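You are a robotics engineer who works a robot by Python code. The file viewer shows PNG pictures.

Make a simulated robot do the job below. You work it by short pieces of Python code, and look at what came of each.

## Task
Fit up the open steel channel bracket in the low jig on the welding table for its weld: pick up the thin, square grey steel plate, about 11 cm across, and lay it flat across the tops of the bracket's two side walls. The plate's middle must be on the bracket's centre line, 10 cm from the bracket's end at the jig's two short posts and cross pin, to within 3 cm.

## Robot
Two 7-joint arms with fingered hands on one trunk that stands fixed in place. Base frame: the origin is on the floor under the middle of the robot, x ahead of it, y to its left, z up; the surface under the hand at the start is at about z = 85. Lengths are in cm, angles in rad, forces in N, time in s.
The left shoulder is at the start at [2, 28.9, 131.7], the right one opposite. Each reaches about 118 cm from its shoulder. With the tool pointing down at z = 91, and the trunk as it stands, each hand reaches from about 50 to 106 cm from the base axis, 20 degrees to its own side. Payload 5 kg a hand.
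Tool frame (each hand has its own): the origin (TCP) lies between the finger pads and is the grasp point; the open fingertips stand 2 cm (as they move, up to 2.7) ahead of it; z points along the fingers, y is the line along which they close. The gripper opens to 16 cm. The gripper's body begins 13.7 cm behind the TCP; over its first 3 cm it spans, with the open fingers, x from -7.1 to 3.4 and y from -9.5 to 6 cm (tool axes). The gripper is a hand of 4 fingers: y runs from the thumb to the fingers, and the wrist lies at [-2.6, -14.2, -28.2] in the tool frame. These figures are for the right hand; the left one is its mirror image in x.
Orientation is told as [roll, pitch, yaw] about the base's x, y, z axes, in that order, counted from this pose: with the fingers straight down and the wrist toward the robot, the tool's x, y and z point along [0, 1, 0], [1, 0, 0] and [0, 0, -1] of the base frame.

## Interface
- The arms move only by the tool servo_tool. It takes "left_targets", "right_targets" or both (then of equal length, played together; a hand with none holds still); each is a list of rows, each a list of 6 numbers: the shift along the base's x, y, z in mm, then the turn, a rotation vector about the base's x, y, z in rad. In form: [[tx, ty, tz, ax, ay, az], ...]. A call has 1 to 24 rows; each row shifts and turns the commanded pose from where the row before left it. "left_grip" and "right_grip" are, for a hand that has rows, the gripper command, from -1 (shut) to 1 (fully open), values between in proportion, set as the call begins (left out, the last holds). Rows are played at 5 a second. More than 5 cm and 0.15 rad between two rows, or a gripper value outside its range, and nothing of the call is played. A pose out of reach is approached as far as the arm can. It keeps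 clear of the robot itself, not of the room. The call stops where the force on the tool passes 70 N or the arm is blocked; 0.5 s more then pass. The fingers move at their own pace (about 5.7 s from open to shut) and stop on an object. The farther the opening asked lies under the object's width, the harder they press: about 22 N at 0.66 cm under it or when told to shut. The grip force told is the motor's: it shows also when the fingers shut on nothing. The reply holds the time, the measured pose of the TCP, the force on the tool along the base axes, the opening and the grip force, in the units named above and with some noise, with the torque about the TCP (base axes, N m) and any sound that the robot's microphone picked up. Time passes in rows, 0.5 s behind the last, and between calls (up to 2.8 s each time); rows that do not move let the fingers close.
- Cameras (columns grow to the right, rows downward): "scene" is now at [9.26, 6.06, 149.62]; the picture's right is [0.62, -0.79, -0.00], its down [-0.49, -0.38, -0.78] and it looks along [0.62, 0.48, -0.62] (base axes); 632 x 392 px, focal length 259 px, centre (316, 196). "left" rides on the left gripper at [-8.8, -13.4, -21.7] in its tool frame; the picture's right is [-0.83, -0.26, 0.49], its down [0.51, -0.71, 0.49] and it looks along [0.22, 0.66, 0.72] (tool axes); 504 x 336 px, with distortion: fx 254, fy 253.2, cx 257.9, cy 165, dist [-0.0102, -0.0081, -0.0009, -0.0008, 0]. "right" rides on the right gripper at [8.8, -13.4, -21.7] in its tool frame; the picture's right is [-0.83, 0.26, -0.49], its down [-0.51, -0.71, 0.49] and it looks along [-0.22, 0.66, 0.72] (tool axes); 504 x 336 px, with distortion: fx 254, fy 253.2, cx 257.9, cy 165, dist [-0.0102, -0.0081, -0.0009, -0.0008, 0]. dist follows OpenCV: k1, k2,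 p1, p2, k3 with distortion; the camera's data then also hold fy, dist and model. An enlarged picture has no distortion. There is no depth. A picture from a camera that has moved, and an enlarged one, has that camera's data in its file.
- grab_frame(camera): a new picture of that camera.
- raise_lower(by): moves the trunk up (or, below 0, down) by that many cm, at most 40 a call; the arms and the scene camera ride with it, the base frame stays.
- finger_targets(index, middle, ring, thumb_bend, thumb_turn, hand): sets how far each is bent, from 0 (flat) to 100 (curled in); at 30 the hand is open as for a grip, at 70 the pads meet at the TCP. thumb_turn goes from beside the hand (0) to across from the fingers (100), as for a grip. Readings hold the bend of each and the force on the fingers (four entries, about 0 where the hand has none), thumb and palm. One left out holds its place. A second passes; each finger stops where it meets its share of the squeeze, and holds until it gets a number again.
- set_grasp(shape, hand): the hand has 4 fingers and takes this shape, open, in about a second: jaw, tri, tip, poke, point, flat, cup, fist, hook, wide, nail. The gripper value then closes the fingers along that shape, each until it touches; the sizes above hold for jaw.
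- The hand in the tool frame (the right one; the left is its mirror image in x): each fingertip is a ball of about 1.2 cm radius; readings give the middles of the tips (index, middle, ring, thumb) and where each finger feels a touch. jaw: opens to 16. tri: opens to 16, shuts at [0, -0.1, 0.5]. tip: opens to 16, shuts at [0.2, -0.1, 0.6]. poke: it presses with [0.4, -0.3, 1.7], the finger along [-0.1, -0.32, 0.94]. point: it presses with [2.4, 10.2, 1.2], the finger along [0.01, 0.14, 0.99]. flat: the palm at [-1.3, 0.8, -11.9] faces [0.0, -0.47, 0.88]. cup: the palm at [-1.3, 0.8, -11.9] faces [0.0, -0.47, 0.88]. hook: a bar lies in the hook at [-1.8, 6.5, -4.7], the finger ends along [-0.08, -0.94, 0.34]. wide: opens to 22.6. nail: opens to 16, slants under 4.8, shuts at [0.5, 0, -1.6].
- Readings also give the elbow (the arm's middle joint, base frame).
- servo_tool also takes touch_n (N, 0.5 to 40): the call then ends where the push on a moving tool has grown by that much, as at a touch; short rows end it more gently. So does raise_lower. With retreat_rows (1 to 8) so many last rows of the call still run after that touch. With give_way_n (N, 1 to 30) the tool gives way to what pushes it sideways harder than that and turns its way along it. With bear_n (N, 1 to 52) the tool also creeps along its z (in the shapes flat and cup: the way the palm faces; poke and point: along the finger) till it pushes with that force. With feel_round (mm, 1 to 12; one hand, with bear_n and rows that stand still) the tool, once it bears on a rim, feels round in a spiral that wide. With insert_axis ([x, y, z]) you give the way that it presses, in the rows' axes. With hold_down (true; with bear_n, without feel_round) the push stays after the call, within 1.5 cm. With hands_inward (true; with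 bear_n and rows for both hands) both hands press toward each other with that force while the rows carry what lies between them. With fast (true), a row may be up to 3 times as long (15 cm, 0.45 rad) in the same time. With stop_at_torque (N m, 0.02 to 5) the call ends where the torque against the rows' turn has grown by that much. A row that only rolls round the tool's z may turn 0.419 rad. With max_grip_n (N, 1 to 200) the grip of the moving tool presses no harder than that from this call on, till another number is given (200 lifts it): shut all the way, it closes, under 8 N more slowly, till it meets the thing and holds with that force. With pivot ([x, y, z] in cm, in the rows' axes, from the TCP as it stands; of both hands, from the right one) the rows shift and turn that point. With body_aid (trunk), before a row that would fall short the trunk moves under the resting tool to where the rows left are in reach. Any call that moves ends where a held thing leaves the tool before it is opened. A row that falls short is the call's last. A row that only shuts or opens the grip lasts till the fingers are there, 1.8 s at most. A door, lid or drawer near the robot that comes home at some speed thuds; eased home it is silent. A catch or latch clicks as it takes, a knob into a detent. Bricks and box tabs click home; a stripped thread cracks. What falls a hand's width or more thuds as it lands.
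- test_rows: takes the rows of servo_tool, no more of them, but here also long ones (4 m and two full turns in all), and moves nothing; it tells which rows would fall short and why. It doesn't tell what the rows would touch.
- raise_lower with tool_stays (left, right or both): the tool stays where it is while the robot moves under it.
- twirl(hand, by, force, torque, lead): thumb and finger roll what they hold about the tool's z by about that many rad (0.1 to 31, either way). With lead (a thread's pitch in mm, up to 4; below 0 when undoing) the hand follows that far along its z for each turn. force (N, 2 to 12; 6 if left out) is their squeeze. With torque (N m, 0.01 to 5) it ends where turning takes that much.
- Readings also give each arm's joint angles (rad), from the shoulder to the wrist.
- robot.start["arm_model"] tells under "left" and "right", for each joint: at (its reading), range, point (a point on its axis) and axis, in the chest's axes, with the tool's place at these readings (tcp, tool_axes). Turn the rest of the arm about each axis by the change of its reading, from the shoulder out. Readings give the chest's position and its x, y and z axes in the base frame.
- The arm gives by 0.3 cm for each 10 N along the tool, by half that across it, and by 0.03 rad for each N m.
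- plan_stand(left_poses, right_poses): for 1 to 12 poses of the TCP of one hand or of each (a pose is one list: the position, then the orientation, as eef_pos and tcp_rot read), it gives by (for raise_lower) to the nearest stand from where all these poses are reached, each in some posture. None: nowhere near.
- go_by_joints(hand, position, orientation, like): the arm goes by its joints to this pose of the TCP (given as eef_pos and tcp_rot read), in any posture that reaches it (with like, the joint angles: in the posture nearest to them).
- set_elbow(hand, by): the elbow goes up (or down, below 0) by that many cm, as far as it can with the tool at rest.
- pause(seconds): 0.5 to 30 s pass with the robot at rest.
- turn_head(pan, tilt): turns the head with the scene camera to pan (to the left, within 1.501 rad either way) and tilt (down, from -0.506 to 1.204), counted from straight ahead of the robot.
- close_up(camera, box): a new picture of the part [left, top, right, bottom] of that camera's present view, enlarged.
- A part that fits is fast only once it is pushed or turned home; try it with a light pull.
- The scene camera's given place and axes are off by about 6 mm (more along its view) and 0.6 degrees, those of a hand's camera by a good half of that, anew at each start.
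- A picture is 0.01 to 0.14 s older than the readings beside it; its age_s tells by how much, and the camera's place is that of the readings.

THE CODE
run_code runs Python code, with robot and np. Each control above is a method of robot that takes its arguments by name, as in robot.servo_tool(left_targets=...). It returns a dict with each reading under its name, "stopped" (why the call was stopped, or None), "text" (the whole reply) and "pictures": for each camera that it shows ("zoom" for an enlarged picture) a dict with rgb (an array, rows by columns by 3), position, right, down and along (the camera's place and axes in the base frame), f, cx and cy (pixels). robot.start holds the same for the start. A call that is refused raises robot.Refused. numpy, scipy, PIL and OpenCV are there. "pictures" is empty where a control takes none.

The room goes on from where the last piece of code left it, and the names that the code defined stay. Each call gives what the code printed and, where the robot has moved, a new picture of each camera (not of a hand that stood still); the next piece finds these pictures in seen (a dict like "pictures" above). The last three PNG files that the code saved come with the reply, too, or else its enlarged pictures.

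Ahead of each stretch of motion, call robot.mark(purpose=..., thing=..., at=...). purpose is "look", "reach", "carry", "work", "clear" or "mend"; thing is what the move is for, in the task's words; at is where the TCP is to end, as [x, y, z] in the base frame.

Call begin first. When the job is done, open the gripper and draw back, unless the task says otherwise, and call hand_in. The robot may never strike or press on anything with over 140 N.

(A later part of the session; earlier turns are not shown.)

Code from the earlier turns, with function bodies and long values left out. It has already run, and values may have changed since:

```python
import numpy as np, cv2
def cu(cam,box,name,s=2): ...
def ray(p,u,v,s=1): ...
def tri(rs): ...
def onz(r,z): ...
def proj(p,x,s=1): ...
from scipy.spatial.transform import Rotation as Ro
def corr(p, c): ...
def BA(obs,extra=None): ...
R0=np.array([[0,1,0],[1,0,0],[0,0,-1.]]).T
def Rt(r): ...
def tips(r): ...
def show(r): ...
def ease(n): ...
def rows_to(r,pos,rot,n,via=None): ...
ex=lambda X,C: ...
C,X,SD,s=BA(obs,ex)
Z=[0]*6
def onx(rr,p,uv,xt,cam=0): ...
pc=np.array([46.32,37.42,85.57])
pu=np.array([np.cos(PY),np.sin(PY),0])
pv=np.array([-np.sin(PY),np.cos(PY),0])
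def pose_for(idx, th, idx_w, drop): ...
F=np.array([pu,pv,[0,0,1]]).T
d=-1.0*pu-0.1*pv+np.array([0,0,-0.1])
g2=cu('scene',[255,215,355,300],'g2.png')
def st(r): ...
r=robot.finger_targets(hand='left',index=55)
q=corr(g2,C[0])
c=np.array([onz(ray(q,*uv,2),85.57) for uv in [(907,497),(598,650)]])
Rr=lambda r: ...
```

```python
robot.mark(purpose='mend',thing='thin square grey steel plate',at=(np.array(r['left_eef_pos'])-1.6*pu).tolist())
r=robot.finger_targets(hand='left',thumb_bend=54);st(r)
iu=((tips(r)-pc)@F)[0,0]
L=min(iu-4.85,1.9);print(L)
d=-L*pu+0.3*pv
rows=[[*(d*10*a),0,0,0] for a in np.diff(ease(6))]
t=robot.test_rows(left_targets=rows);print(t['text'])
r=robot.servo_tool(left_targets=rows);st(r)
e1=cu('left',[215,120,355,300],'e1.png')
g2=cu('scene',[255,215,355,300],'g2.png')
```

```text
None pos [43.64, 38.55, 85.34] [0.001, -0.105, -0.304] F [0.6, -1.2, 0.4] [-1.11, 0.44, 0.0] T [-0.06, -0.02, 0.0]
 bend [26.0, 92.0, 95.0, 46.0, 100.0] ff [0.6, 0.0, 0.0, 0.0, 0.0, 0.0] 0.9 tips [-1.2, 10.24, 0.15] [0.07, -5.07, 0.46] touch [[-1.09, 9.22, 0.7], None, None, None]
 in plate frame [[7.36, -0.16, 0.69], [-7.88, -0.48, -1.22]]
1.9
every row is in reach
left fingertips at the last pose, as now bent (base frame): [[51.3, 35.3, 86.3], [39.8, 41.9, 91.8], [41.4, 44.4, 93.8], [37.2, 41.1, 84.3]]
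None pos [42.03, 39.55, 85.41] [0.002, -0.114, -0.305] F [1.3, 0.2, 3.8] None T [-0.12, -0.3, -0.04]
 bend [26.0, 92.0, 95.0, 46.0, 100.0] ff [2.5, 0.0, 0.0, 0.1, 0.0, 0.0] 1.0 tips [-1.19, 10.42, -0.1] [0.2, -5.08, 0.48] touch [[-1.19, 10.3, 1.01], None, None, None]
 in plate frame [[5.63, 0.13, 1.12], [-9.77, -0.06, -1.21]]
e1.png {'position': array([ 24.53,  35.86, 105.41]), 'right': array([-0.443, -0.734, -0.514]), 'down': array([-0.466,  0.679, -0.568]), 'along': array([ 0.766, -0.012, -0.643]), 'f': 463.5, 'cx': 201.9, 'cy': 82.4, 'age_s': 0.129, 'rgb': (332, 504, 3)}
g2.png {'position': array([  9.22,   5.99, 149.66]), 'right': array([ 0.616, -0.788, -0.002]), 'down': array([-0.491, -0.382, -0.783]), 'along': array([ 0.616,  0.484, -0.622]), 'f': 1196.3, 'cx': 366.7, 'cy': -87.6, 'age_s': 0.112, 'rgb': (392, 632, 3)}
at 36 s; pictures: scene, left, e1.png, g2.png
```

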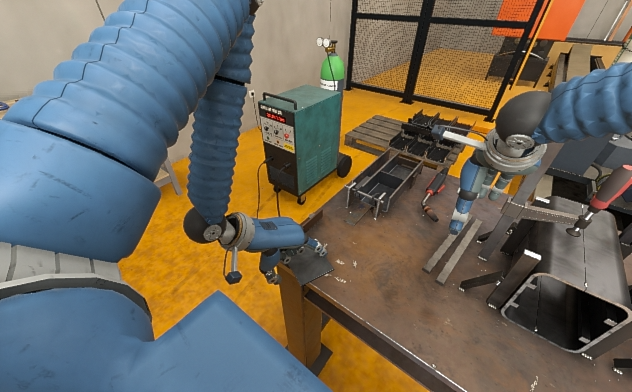

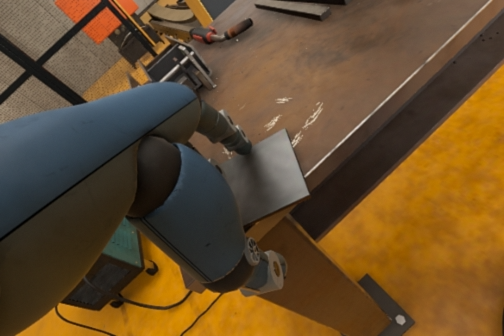

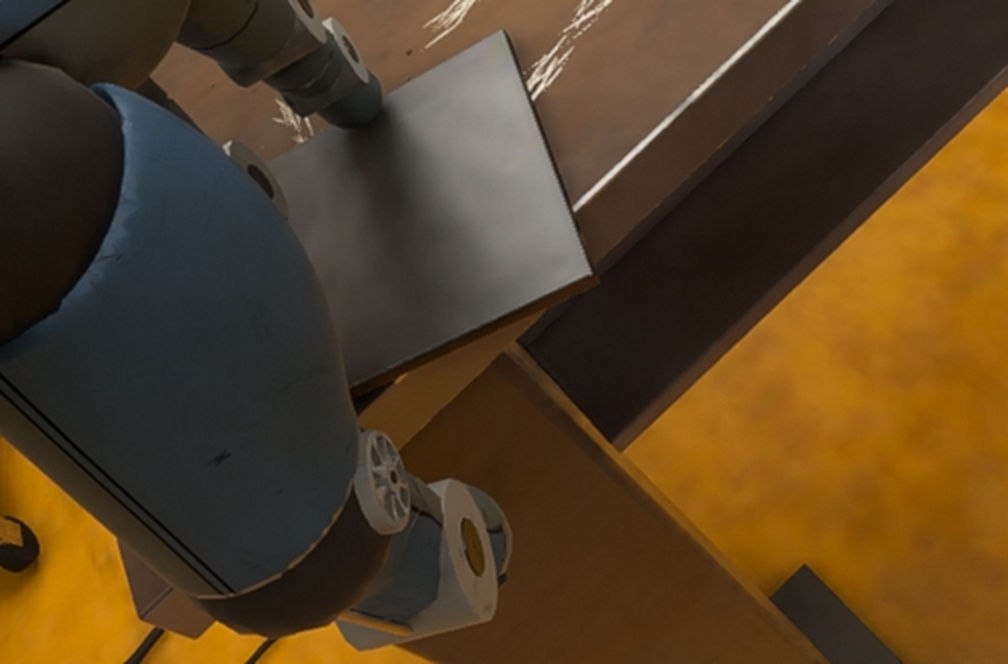

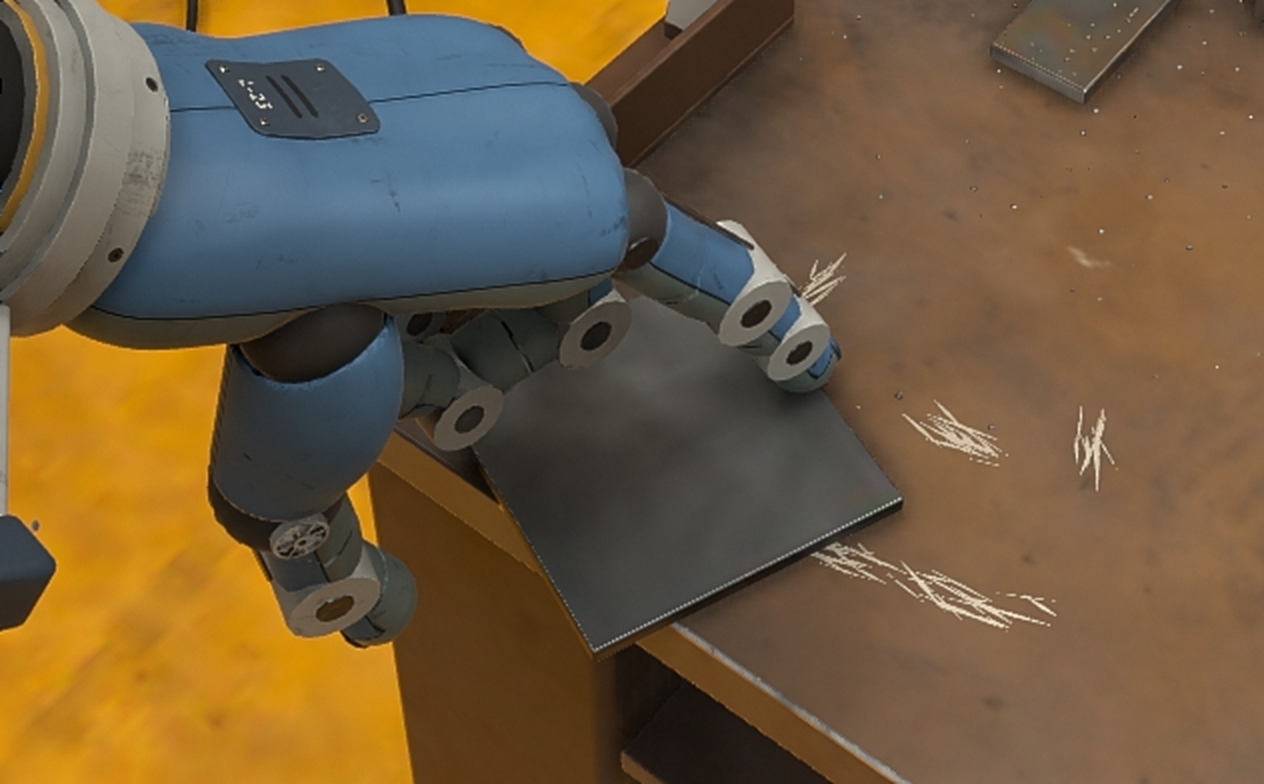

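```python
q=corr(g2,C[0]);c=np.array([onz(ray(q,*uv,2),85.57) for uv in [(902,499),(594,651)]]);print((c-pc)@F)
q=corr(e1,C[1]);c1=np.array([onz(ray(q,*uv,2),85.57) for uv in [(503,29),(596,275)]]);print((c1-pc)@F)
PY2=np.radians(-22.4)
G=pc+0.5*pu;G[2]=88.2
a0=np.array(r['left_eef_pos'])
robot.mark(purpose='mend',thing='thin square grey steel plate',at=[G[0],G[1],86.9])
rows=rows_to(r,G,[0,0,PY2],10,via=[a0+[0.8,-.3,4],a0+[1.5,-.6,3.5]])
t=robot.test_rows(left_targets=rows);print(t['text'])
r=robot.servo_tool(left_targets=rows,left_grip=0.62);show(r)
print('tips in plate frame',(tips(r)-pc)@F)
```

```text
[[ 6.015 -5.514  0.   ]
 [-4.882 -5.715  0.   ]]
[[ 6.03  -5.407  0.   ]
 [-5.09  -5.74   0.   ]]
every row is in reach
left fingertips at the last pose, as now bent (base frame): [[55.9, 32.1, 88.1], [45.5, 39.5, 94.9], [47.5, 41.7, 96.8], [42.1, 39.3, 87.6]]
stopped None
clock: 38.8
left_eef_pos: [46.77, 37.25, 88.1]
left_tcp_rot: [-0.003, 0.006, -0.388]
left_force: [-0.1, -0.2, -1.4]
left_torque: [0.0, 0.0, 0.02]
left_grip_width: 13.07
left_finger_force: 0.1
left_shape: tri
left_bend: [38.0, 37.0, 95.0, 37.0, 99.0]
left_finger forces: [0.1, 0.1, 0.0, 0.1, 0.0, 0.0]
left_fingertips: [[-1.48, 7.71, 0.63], [1.56, 7.66, 0.55], [4.45, -1.14, -8.65], [0.02, -7.76, 0.48]]
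left_joint angles: [2.272, 0.185, -0.384, 2.377, -0.833, 0.845, 0.065]
left_elbow: [37.31, 38.5, 157.47]
left joints allow a turn about the tool's z of: [3.142, -1.571]
tips base [[53.34, 32.96, 87.43], [54.45, 35.8, 87.5], [47.46, 41.8, 96.74], [39.59, 40.2, 87.67]]
tips in plate frame [[ 8.215 -1.302  1.858]
 [ 8.104  1.737  1.929]
 [-0.699  4.475 11.173]
 [-7.281 -0.117  2.097]]
at 39 s; pictures: scene, left
```

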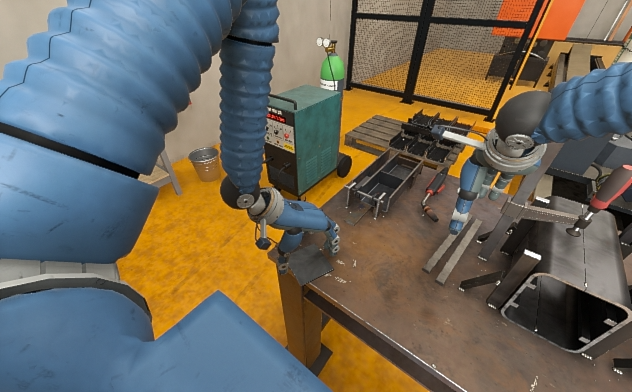

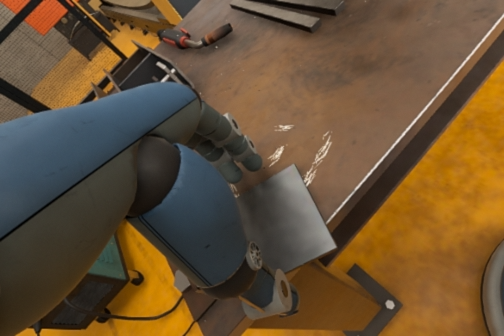

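```python
robot.mark(purpose='work',thing='thin square grey steel plate',at=[43.6,38.5,86.9])
d=-0.9*pu-0.15*pv
rows=[[*(d[:2]*10*a),z,0,0,0] for a,z in zip([.3,.5,.2,0,0,0,0],[-2,-3,-3,-2,-1.5,-1.5,-1.5])]
r=robot.servo_tool(left_targets=rows,touch_n=5);show(r)
fu=((tips(r)-pc)@F)[:2,0].mean();L=fu-4.65;print(fu,L)
r=robot.servo_tool(left_targets=[[*(-L*pu*10*a),0,0,0] for a in np.diff(ease(8))],bear_n=8);show(r)
print('tips in plate frame',(tips(r)-pc)@F)
e1=cu('left',[215,130,355,310],'e1.png')
g2=cu('scene',[255,215,355,300],'g2.png')
```

```text
stopped stopped in row 7 (left hand): the force on the tool changed by as much as was asked; the commanded pose now lies on the row's line, as far along as the tool got
clock: 40.9
left_eef_pos: [46.01, 37.41, 87.02]
left_tcp_rot: [0.001, -0.002, -0.39]
left_force: [0.3, 0.6, 0.3]
left_torque: [0.01, 0.01, 0.03]
left_grip_width: 13.01
left_finger_force: 0.0
left_shape: tri
left_bend: [38.0, 38.0, 95.0, 37.0, 98.0]
left_finger forces: [0.1, 0.3, 0.1, 0.0, 0.1, 0.2]
left_fingertips: [[-1.48, 7.71, 0.63], [1.56, 7.66, 0.55], [4.45, -1.14, -8.65], [-0.02, -7.91, 0.52]]
left_touch: [-, [2.18, 7.87, 2.11], -, -]
left_joint angles: [2.241, 0.197, -0.387, 2.386, -0.815, 0.888, 0.026]
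left_elbow: [38.35, 39.11, 156.46]
left joints allow a turn about the tool's z of: [3.142, -1.571]
stopped in row 7 (left hand): the force on the tool changed by as much as was asked; the commanded pose now lies on the row's line, as far along as the tool got
tips base [[52.58, 33.11, 86.4], [53.69, 35.94, 86.49], [46.63, 41.96, 95.67], [38.69, 40.4, 86.48]]
7.403582920479515 2.7535829204795146
stopped None
clock: 43.0
left_eef_pos: [43.68, 38.54, 86.8]
left_tcp_rot: [0.002, -0.017, -0.391]
left_force: [3.6, -0.6, 8.1]
left_torque: [-0.19, -0.65, -0.07]
left_grip_width: 12.96
left_finger_force: 0.1
left_shape: tri
left_bend: [38.0, 38.0, 95.0, 37.0, 98.0]
left_finger forces: [2.1, 6.9, 0.0, 0.0, 0.0, 0.1]
left_fingertips: [[-1.52, 7.63, 0.62], [1.56, 7.57, 0.61], [4.45, -1.14, -8.65], [-0.02, -7.91, 0.52]]
left_touch: [[-1.46, 6.91, 1.36], [1.87, 7.64, 2.06], -, -]
left_joint angles: [2.225, 0.234, -0.431, 2.421, -0.836, 0.955, -0.026]
left_elbow: [38.16, 40.72, 155.78]
left joints allow a turn about the tool's z of: [3.142, -0.524]
tips base [[50.16, 34.22, 86.31], [51.28, 37.09, 86.32], [44.18, 43.13, 95.44], [36.37, 41.53, 86.15]]
tips in plate frame [[  4.797  -1.406   0.737]
 [  4.683   1.672   0.752]
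 [ -4.232   4.389   9.868]
 [-10.766  -0.177   0.576]]
e1.png {'position': array([ 27.66,  35.4 , 108.28]), 'right': array([-0.549, -0.674, -0.494]), 'down': array([-0.455,  0.737, -0.501]), 'along': array([ 0.702, -0.05 , -0.711]), 'f': 463.0, 'cx': 201.7, 'cy': 63.9, 'age_s': 0.108, 'rgb': (332, 504, 3)}
g2.png {'position': array([  9.23,   5.92, 149.66]), 'right': array([ 0.616, -0.788, -0.003]), 'down': array([-0.491, -0.381, -0.783]), 'along': array([ 0.616,  0.484, -0.622]), 'f': 1196.3, 'cx': 366.7, 'cy': -87.6, 'age_s': 0.124, 'rgb': (392, 632, 3)}
at 43 s; pictures: scene, left, e1.png, g2.png
```

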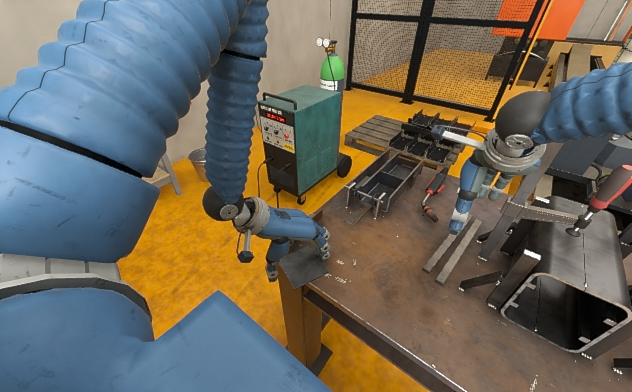

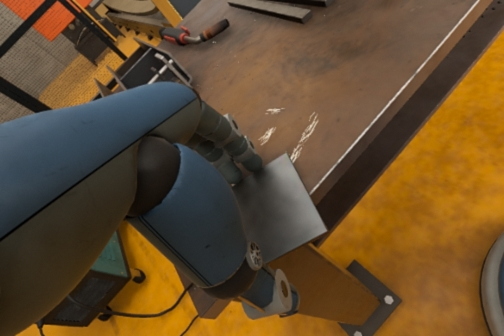

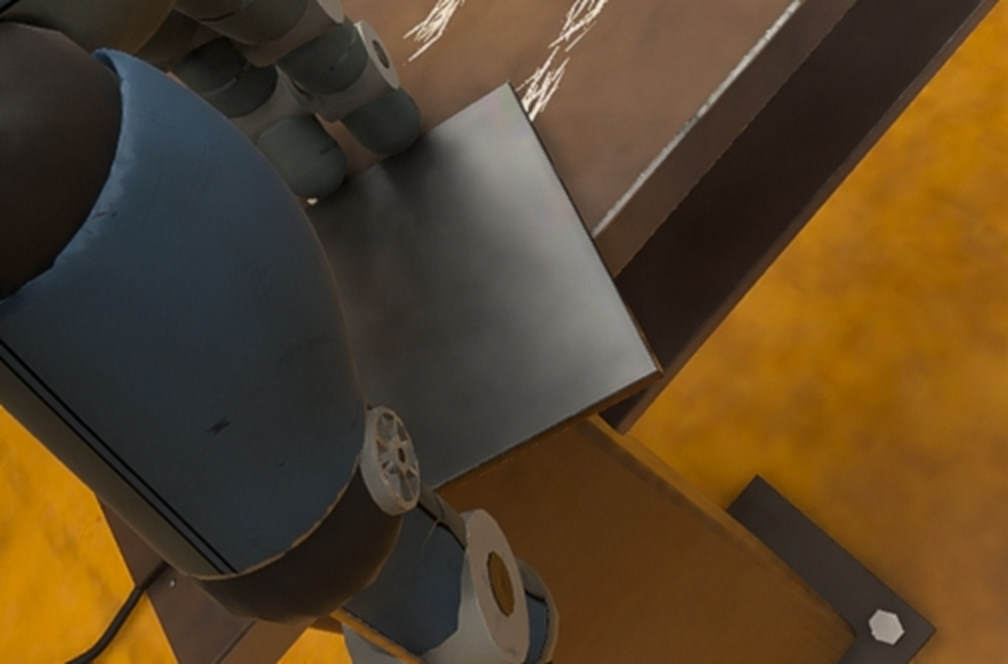

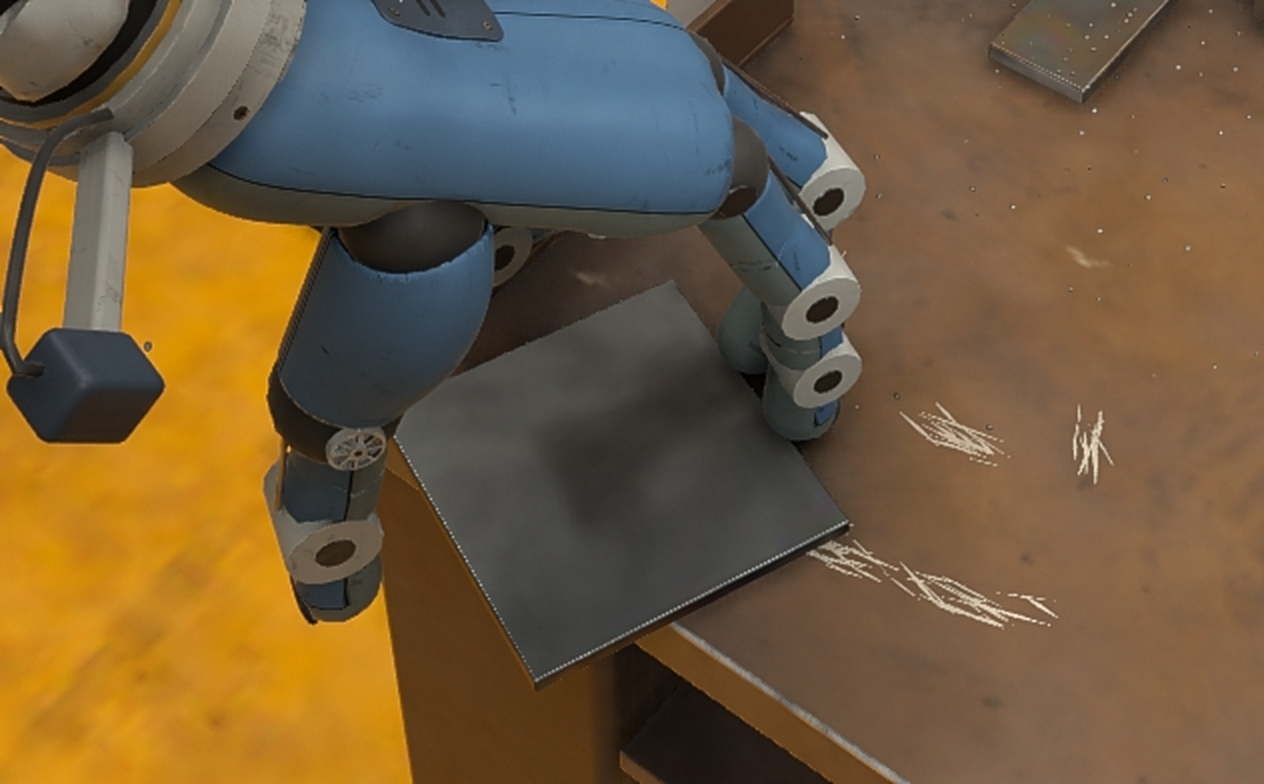

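```python
q=corr(g2,C[0]);c=np.array([onz(ray(q,*uv,2),85.57) for uv in [(672,280),(850,522),(536,682)]]);print(c,(c[0]+c[2])/2)
for i in range(2):
    d=c[i+1]-c[i];print(np.linalg.norm(d).round(2),np.degrees(np.arctan2(d[1],d[0])).round(1))
q=corr(e1,C[1]);c1=np.array([onz(ray(q,*uv,2),85.57) for uv in [(509,82),(661,371),(433,487)]]);print(c1)
for i in range(2):
    d=c1[i+1]-c1[i];print(np.linalg.norm(d).round(2),np.degrees(np.arctan2(d[1],d[0])).round(1))
print('table edge',onz(ray(q,592,232,2),84.97),onz(ray(q,794,0,2),84.97))
```

```text
[[52.157 41.32  85.57 ]
 [47.961 30.727 85.57 ]
 [37.754 34.759 85.57 ]] [44.955 38.039 85.57 ]
11.39 -111.6
10.97 158.4
[[47.757 30.747 85.57 ]
 [37.472 34.743 85.57 ]
 [40.065 41.072 85.57 ]]
11.03 158.8
6.84 67.7
table edge [41.99 32.95 84.97] [42.101 23.785 84.97 ]
at 43 s; pictures: none, as the robot has not moved
```

```python
pc=np.array([44.78,38.04,85.57]);PY=np.radians(-21.5)
pu=np.array([np.cos(PY),np.sin(PY),0]);pv=np.array([-np.sin(PY),np.cos(PY),0]);F=np.array([pu,pv,[0,0,1]]).T
E=np.array([42.0,0,84.97]);phi=np.radians(9.5)
T=Ro.from_euler('y',-phi)
Lp=E+T.apply(np.r_[pc[:2],84.97+0.25+0.56]+0.1*pu-E); Lr=(T*Ro.from_euler('z',PY)).as_euler('xyz')
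print(Lp,Lr,Lp+np.array(r['left_fingertips'])@(Ro.from_euler('xyz',Lr).as_matrix()@R0).T)
press=pc-4.4*pu-4.4*pv
RRr=Ro.from_euler('z',np.radians(72))*Ro.from_euler('y',-np.radians(10))
Rp=press-RRr.apply(R0@np.array([2.4,10.1,0.05]))+[0,0,1.15]
print(press,Rp)
def rows_r(r,pos,rot,n,via=None): return rows_to({'left_eef_pos':r['right_eef_pos'],'left_tcp_rot':r['right_tcp_rot']},pos,rot,n,via)
rr=rows_r(r,Rp+[0,0,2.0],RRr.as_euler('xyz'),18,via=[Rp+[2,-6,17]])
a0=np.array(r['left_eef_pos'])
lr=rows_to(r,Lp,Lr,7,via=[a0+0.6*pu+[0,0,0.2]]);lr+=[Z]*(18-len(lr))
print(np.linalg.norm(np.array(rr)[:,:3],axis=1).max(),np.linalg.norm(np.array(rr)[:,3:],axis=1).max())
t=robot.test_rows(left_targets=lr,right_targets=rr);print(t['text'])
if 'every row' in t['text']:
    robot.mark(purpose='reach',thing='thin square grey steel plate',at=Rp.tolist())
    r=robot.set_grasp(shape='point',hand='right')
    r=robot.servo_tool(left_targets=lr,right_targets=rr);print(r['text'])
    print(tips(r),np.array(r['right_eef_pos'])+np.array(r['right_fingertips'])@Rr(r).T)
    e1=cu('left',[215,130,355,310],'e1.png')
    g2=cu('scene',[255,215,355,300],'g2.png')
```

```text
[44.7   38.003 86.243] [ 0.061 -0.154 -0.38 ] [[51.255 33.793 86.711]
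 [52.311 36.68  86.898]
 [43.835 42.562 94.869]
 [37.52  40.884 84.514]]
[39.074 35.559 85.57 ] [38.28  25.349 85.015]
41.71699973223916 0.10527129061605722
every row is in reach
left fingertips at the last pose, as now bent (base frame): [[51.0, 33.8, 86.3], [52.1, 36.7, 86.5], [43.8, 42.5, 94.7], [37.2, 40.9, 84.5]]
right fingertips at the last pose, as now bent (base frame): [[39.9, 34.1, 88.2], [42.8, 33.3, 88.1], [45.5, 32.4, 88.7], [35.4, 16.5, 85.2]]
clock: 49.5
left_eef_pos: [44.3, 38.03, 85.9]
left_tcp_rot: [0.057, -0.13, -0.376]
left_force: [-0.1, -0.3, -0.4]
left_torque: [-0.01, -0.02, 0.03]
left_grip_width: 13.04
left_finger_force: 0.0
left_shape: tri
left_bend: [38.0, 38.0, 95.0, 37.0, 98.0]
left_finger forces: [0.1, 0.0, 0.0, 0.1, 0.1, 0.0]
left_fingertips: [[-1.44, 7.67, 0.63], [1.5, 7.7, 0.6], [4.45, -1.14, -8.65], [-0.02, -7.91, 0.52]]
left_joint angles: [2.14, 0.269, -0.401, 2.452, -0.73, 1.154, -0.171]
left_elbow: [39.76, 42.16, 152.18]
right_eef_pos: [38.05, 25.04, 87.15]
right_tcp_rot: [0.004, -0.173, 1.255]
right_force: [0.0, 0.0, 0.7]
right_torque: [0.01, 0.0, -0.04]
right_grip_width: 0.0
right_finger_force: 0.1
right_shape: point
right_bend: [28.0, 100.0, 100.0, 100.0, 87.0]
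right_finger forces: [0.1, 0.1, 0.1, 0.1, 0.1, 0.1]
right_fingertips: [[2.44, 9.97, 0.05], [-1.76, -1.13, -8.99], [-4.45, -1.42, -9.76], [2.96, 4.76, -4.21]]
right_joint angles: [1.841, -0.098, 0.876, 2.035, 0.197, 0.578, -1.269]
right_elbow: [45.1, -21.79, 141.35]
left joints allow a turn about the tool's z of: [3.316, -0.349]
right joints allow a turn about the tool's z of: [2.269, -2.793]
trunk travel left (down, up): [-31.9, 37.1]
chest position: [0.75, 0.46, 131.59]
chest axes: [[1.0, 0.0, -0.0062], [0.0, 1.0, -0.0031], [0.0062, 0.0031, 1.0]]
head pan, tilt: [0.663, 0.663]
[[50.945 33.9   86.189]
 [52.026 36.627 86.389]
 [43.627 42.542 94.567]
 [37.071 40.894 84.359]] [[38.783 35.14  88.827]
 [38.931 21.954 95.804]
 [41.362 20.722 96.502]
 [36.483 29.72  92.128]]
e1.png {'position': array([ 25.84,  34.39, 105.21]), 'right': array([-0.469, -0.68 , -0.564]), 'down': array([-0.402,  0.733, -0.55 ]), 'along': array([ 0.787, -0.031, -0.616]), 'f': 463.0, 'cx': 201.7, 'cy': 63.9, 'age_s': 0.133, 'rgb': (332, 504, 3)}
g2.png {'position': array([  9.09,   6.06, 149.61]), 'right': array([ 0.616, -0.788, -0.001]), 'down': array([-0.49 , -0.382, -0.783]), 'along': array([ 0.617,  0.483, -0.621]), 'f': 1196.3, 'cx': 366.7, 'cy': -87.6, 'age_s': 0.115, 'rgb': (392, 632, 3)}
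at 49 s; pictures: scene, right, left, e1.png, g2.png
```

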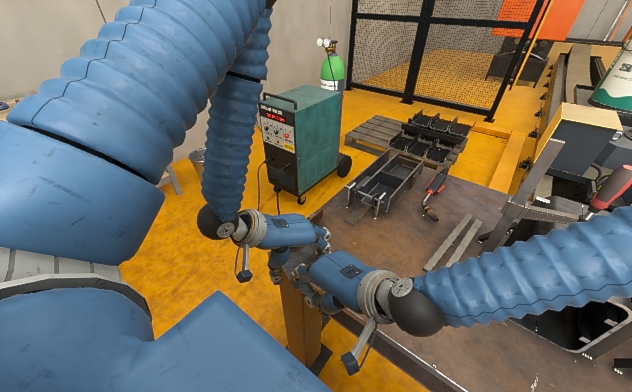

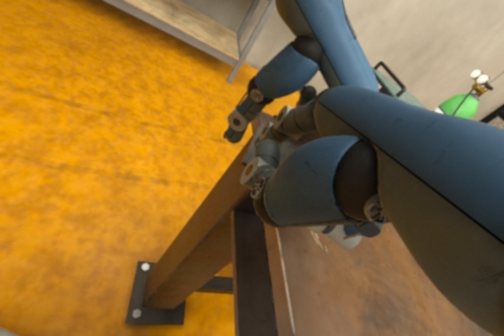

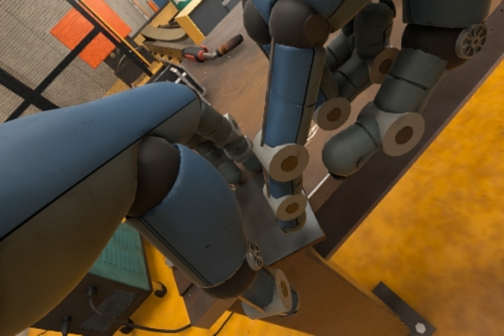

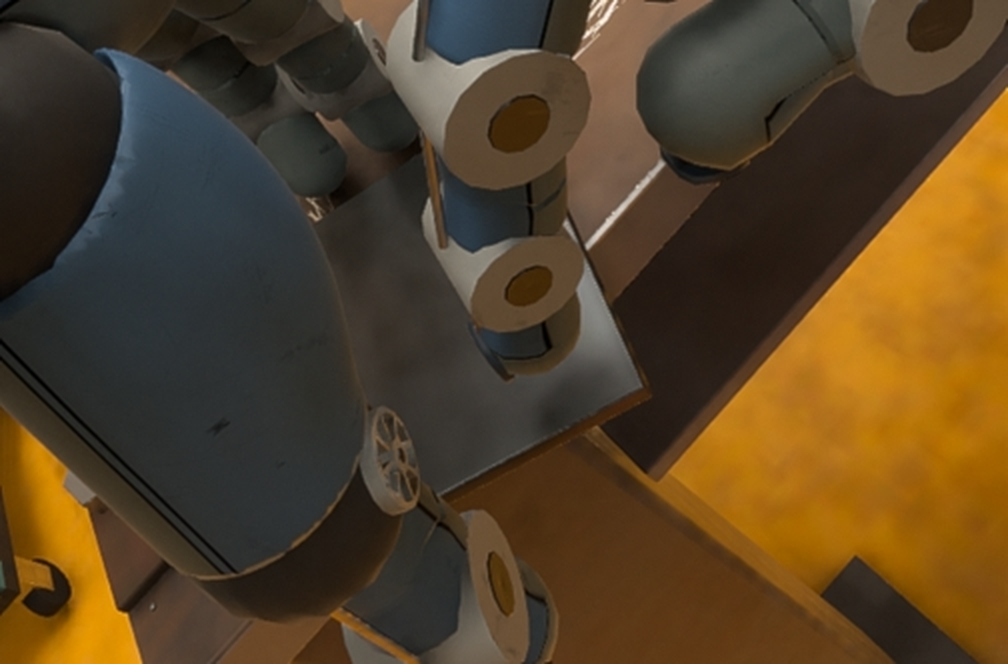

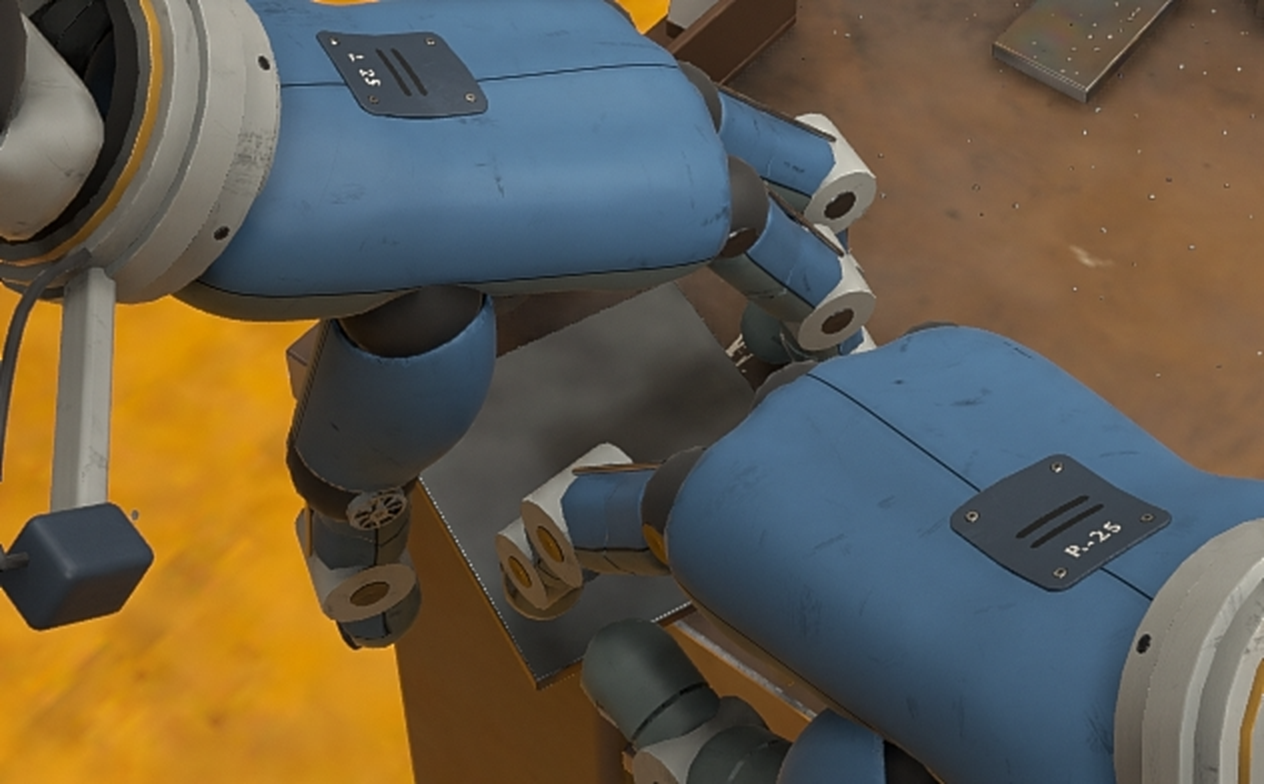

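```python
def rtip(r): return (np.array(r['right_eef_pos'])+np.array(r['right_fingertips'])@Rr(r).T)[0]
d=press-rtip(r)
dz=[-3,-5,-6,-4,-3,-2,-1.5,-1.5,-1,-1,-0.5];w=[.2,.4,.3,.1]+[0]*7
rr=[[d[0]*10*a,d[1]*10*a,z,0,0,0] for a,z in zip(w,dz)]
lr=rows_to(r,Lp,Lr,3);lr+=[Z]*(len(rr)-len(lr))
robot.mark(purpose='work',thing='thin square grey steel plate',at=(Rp-[0,0,.75]).tolist())
r=robot.servo_tool(left_targets=lr,right_targets=rr);print(r['text'])
print(tips(r),rtip(r))
e1=cu('left',[215,130,355,310],'e1.png')
g2=cu('scene',[255,215,355,300],'g2.png')
e3=cu('right',[200,80,340,220],'e3.png')
```

```text
clock: 51.9
left_eef_pos: [44.69, 38.05, 86.4]
left_tcp_rot: [0.062, -0.148, -0.386]
left_force: [-0.5, 0.4, 0.6]
left_torque: [0.0, -0.01, 0.03]
left_grip_width: 13.04
left_finger_force: 0.0
left_shape: tri
left_bend: [38.0, 38.0, 95.0, 37.0, 98.0]
left_finger forces: [0.0, 0.0, 0.0, 0.0, 0.0, 0.0]
left_fingertips: [[-1.44, 7.67, 0.63], [1.5, 7.7, 0.6], [4.45, -1.14, -8.65], [-0.02, -7.91, 0.52]]
left_joint angles: [2.143, 0.278, -0.408, 2.449, -0.745, 1.168, -0.176]
left_elbow: [40.0, 42.51, 151.96]
right_eef_pos: [38.38, 25.65, 84.46]
right_tcp_rot: [0.004, -0.195, 1.259]
right_force: [-1.2, -1.1, 5.3]
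right_torque: [0.59, -0.06, 0.01]
right_grip_width: 0.0
right_finger_force: 0.1
right_shape: point
right_bend: [28.0, 100.0, 100.0, 100.0, 87.0]
right_finger forces: [5.7, 0.0, 0.1, 0.0, 0.0, 0.1]
right_fingertips: [[2.38, 10.05, -0.04], [-1.76, -1.13, -8.99], [-4.45, -1.42, -9.76], [2.96, 4.76, -4.21]]
right_touch: [[2.44, 9.88, 0.96], -, -, -]
right_joint angles: [1.765, -0.094, 0.859, 1.997, 0.124, 0.592, -1.267]
right_elbow: [45.68, -22.08, 138.1]
left joints allow a turn about the tool's z of: [3.316, -0.349]
right joints allow a turn about the tool's z of: [2.269, -2.618]
trunk travel left (down, up): [-31.9, 37.1]
chest position: [0.72, 0.42, 131.59]
chest axes: [[1.0, 0.0, -0.006], [0.0, 1.0, -0.0027], [0.006, 0.0027, 1.0]]
head pan, tilt: [0.663, 0.663]
[[51.29  33.859 86.821]
 [52.392 36.576 87.035]
 [43.899 42.587 95.044]
 [37.518 40.978 84.719]] [39.137 35.755 86.456]
e1.png {'position': array([ 25.85,  34.75, 105.35]), 'right': array([-0.465, -0.678, -0.569]), 'down': array([-0.386,  0.734, -0.559]), 'along': array([ 0.797, -0.04 , -0.603]), 'f': 463.0, 'cx': 201.7, 'cy': 63.9, 'age_s': 0.105, 'rgb': (332, 504, 3)}
g2.png {'position': array([  9.06,   6.01, 149.62]), 'right': array([ 0.616, -0.788, -0.002]), 'down': array([-0.49 , -0.382, -0.784]), 'along': array([ 0.617,  0.483, -0.621]), 'f': 1196.3, 'cx': 366.7, 'cy': -87.6, 'age_s': 0.121, 'rgb': (392, 632, 3)}
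e3.png {'position': array([ 24.8 ,  11.83, 103.5 ]), 'right': array([ 0.846, -0.103,  0.523]), 'down': array([ 0.295, -0.726, -0.621]), 'along': array([ 0.444,  0.68 , -0.584]), 'f': 598.4, 'cx': 223.2, 'cy': 201.3, 'age_s': 0.117, 'rgb': (332, 504, 3)}
at 52 s; pictures: scene, right, left, e1.png, g2.png, e3.png
```

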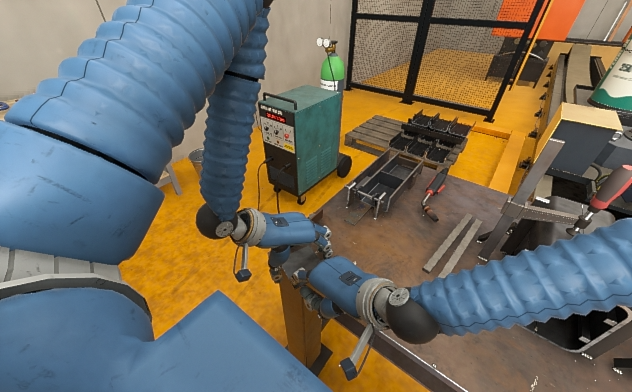

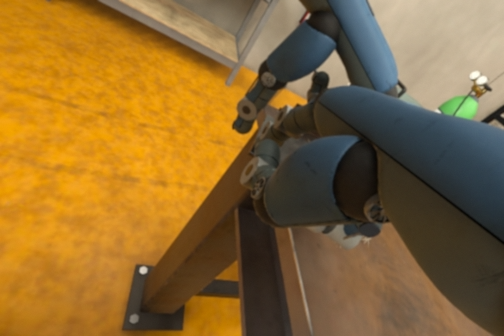

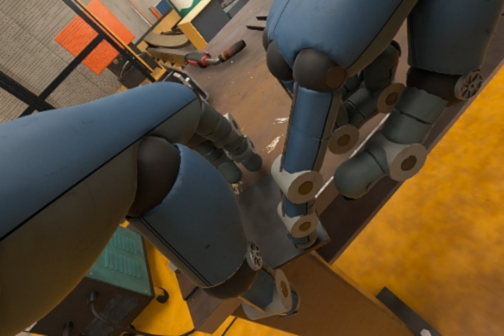

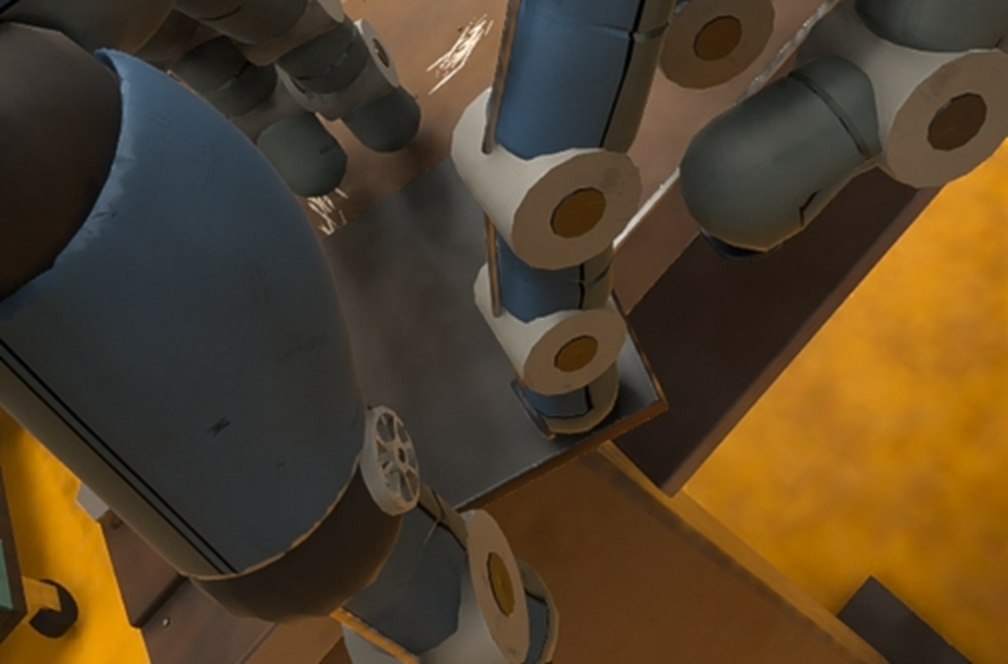

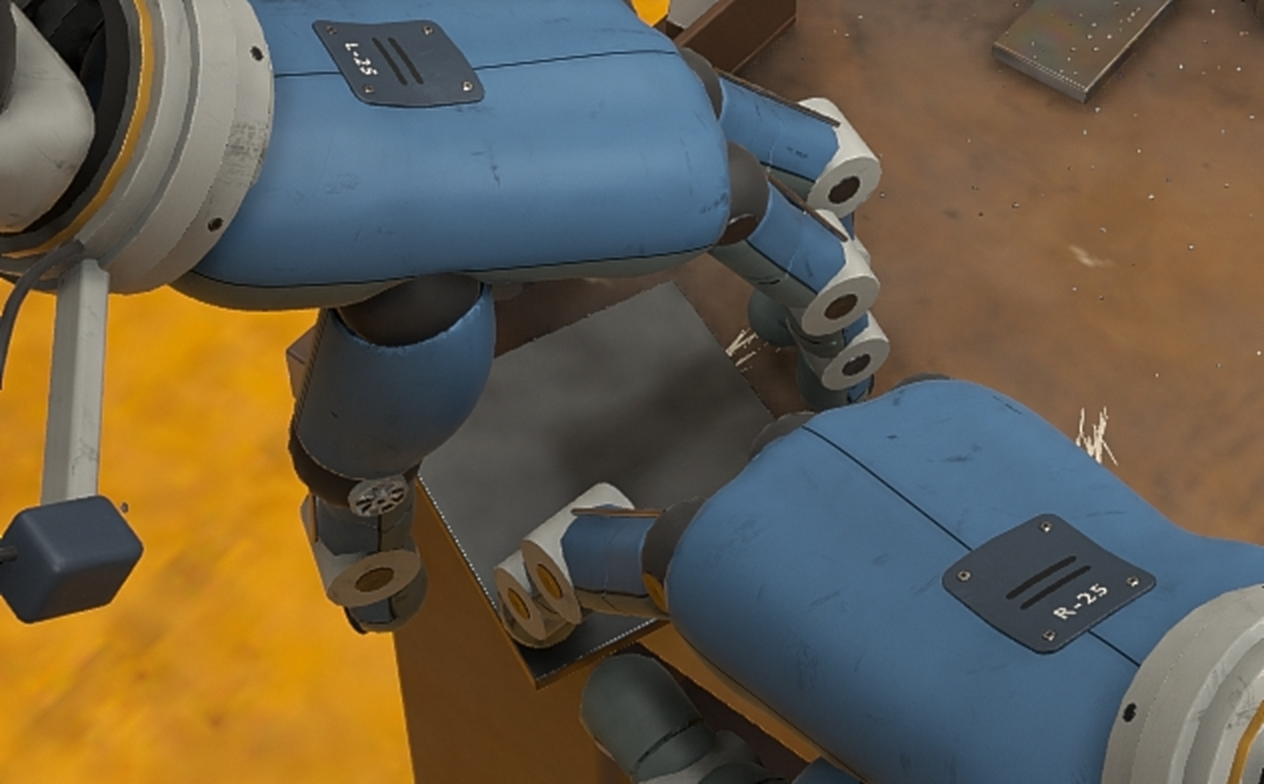

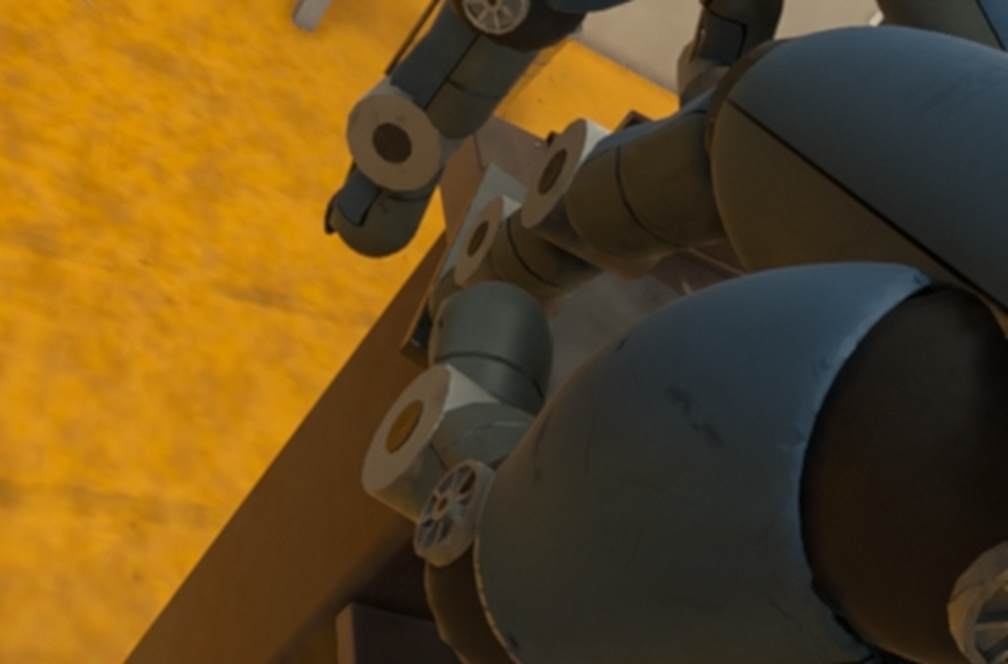

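```python
far0=onz(ray(corr(g2,C[0]),673,280,2),85.57);near0=onz(ray(corr(g2,C[0]),537,682,2),85.57)
def br(r):
    print(r['stopped'],'R',r['right_force'],r['right_finger forces'],rtip(r),'L',r['left_eef_pos'],r['left_tcp_rot'],r['left_force'],r['left_finger forces'])
r=robot.servo_tool(right_targets=[[-.2,0,-1,0,0,0]]*5);br(r)
e1=cu('left',[215,130,355,310],'e1.png')
g2=cu('scene',[255,215,355,300],'g2.png')
for dg in (0,3,6,9,12):
    T=Ro.from_euler('y',-np.radians(dg));print(dg,proj(corr(g2,C[0]),E+T.apply(far0-E),2),proj(corr(g2,C[0]),E+T.apply(near0-E),2))
```

```text
None R [-1.5, -1.2, 6.5] [6.4, 0.0, 0.1, 0.1, 0.0, 0.0] [39.172 35.729 86.192] L [44.7, 38.05, 86.4] [0.062, -0.148, -0.386] [0.2, 0.5, 0.1] [0.0, 0.0, 0.1, 0.0, 0.1, 0.1]
e1.png {'position': array([ 25.86,  34.76, 105.35]), 'right': array([-0.465, -0.678, -0.569]), 'down': array([-0.386,  0.734, -0.559]), 'along': array([ 0.797, -0.04 , -0.603]), 'f': 463.0, 'cx': 201.7, 'cy': 63.9, 'age_s': 0.11, 'rgb': (332, 504, 3)}
g2.png {'position': array([  9.05,   6.02, 149.62]), 'right': array([ 0.616, -0.788, -0.002]), 'down': array([-0.49 , -0.382, -0.784]), 'along': array([ 0.617,  0.483, -0.621]), 'f': 1196.3, 'cx': 366.7, 'cy': -87.6, 'age_s': 0.125, 'rgb': (392, 632, 3)}
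0 [673.439 279.876] [537.478 681.835]
3 [672.417 270.454] [537.271 686.792]
6 [670.879 261.494] [537.336 691.462]
9 [668.822 253.022] [537.672 695.834]
12 [666.244 245.063] [538.275 699.895]
at 53 s; pictures: scene, right, e1.png, g2.png
```

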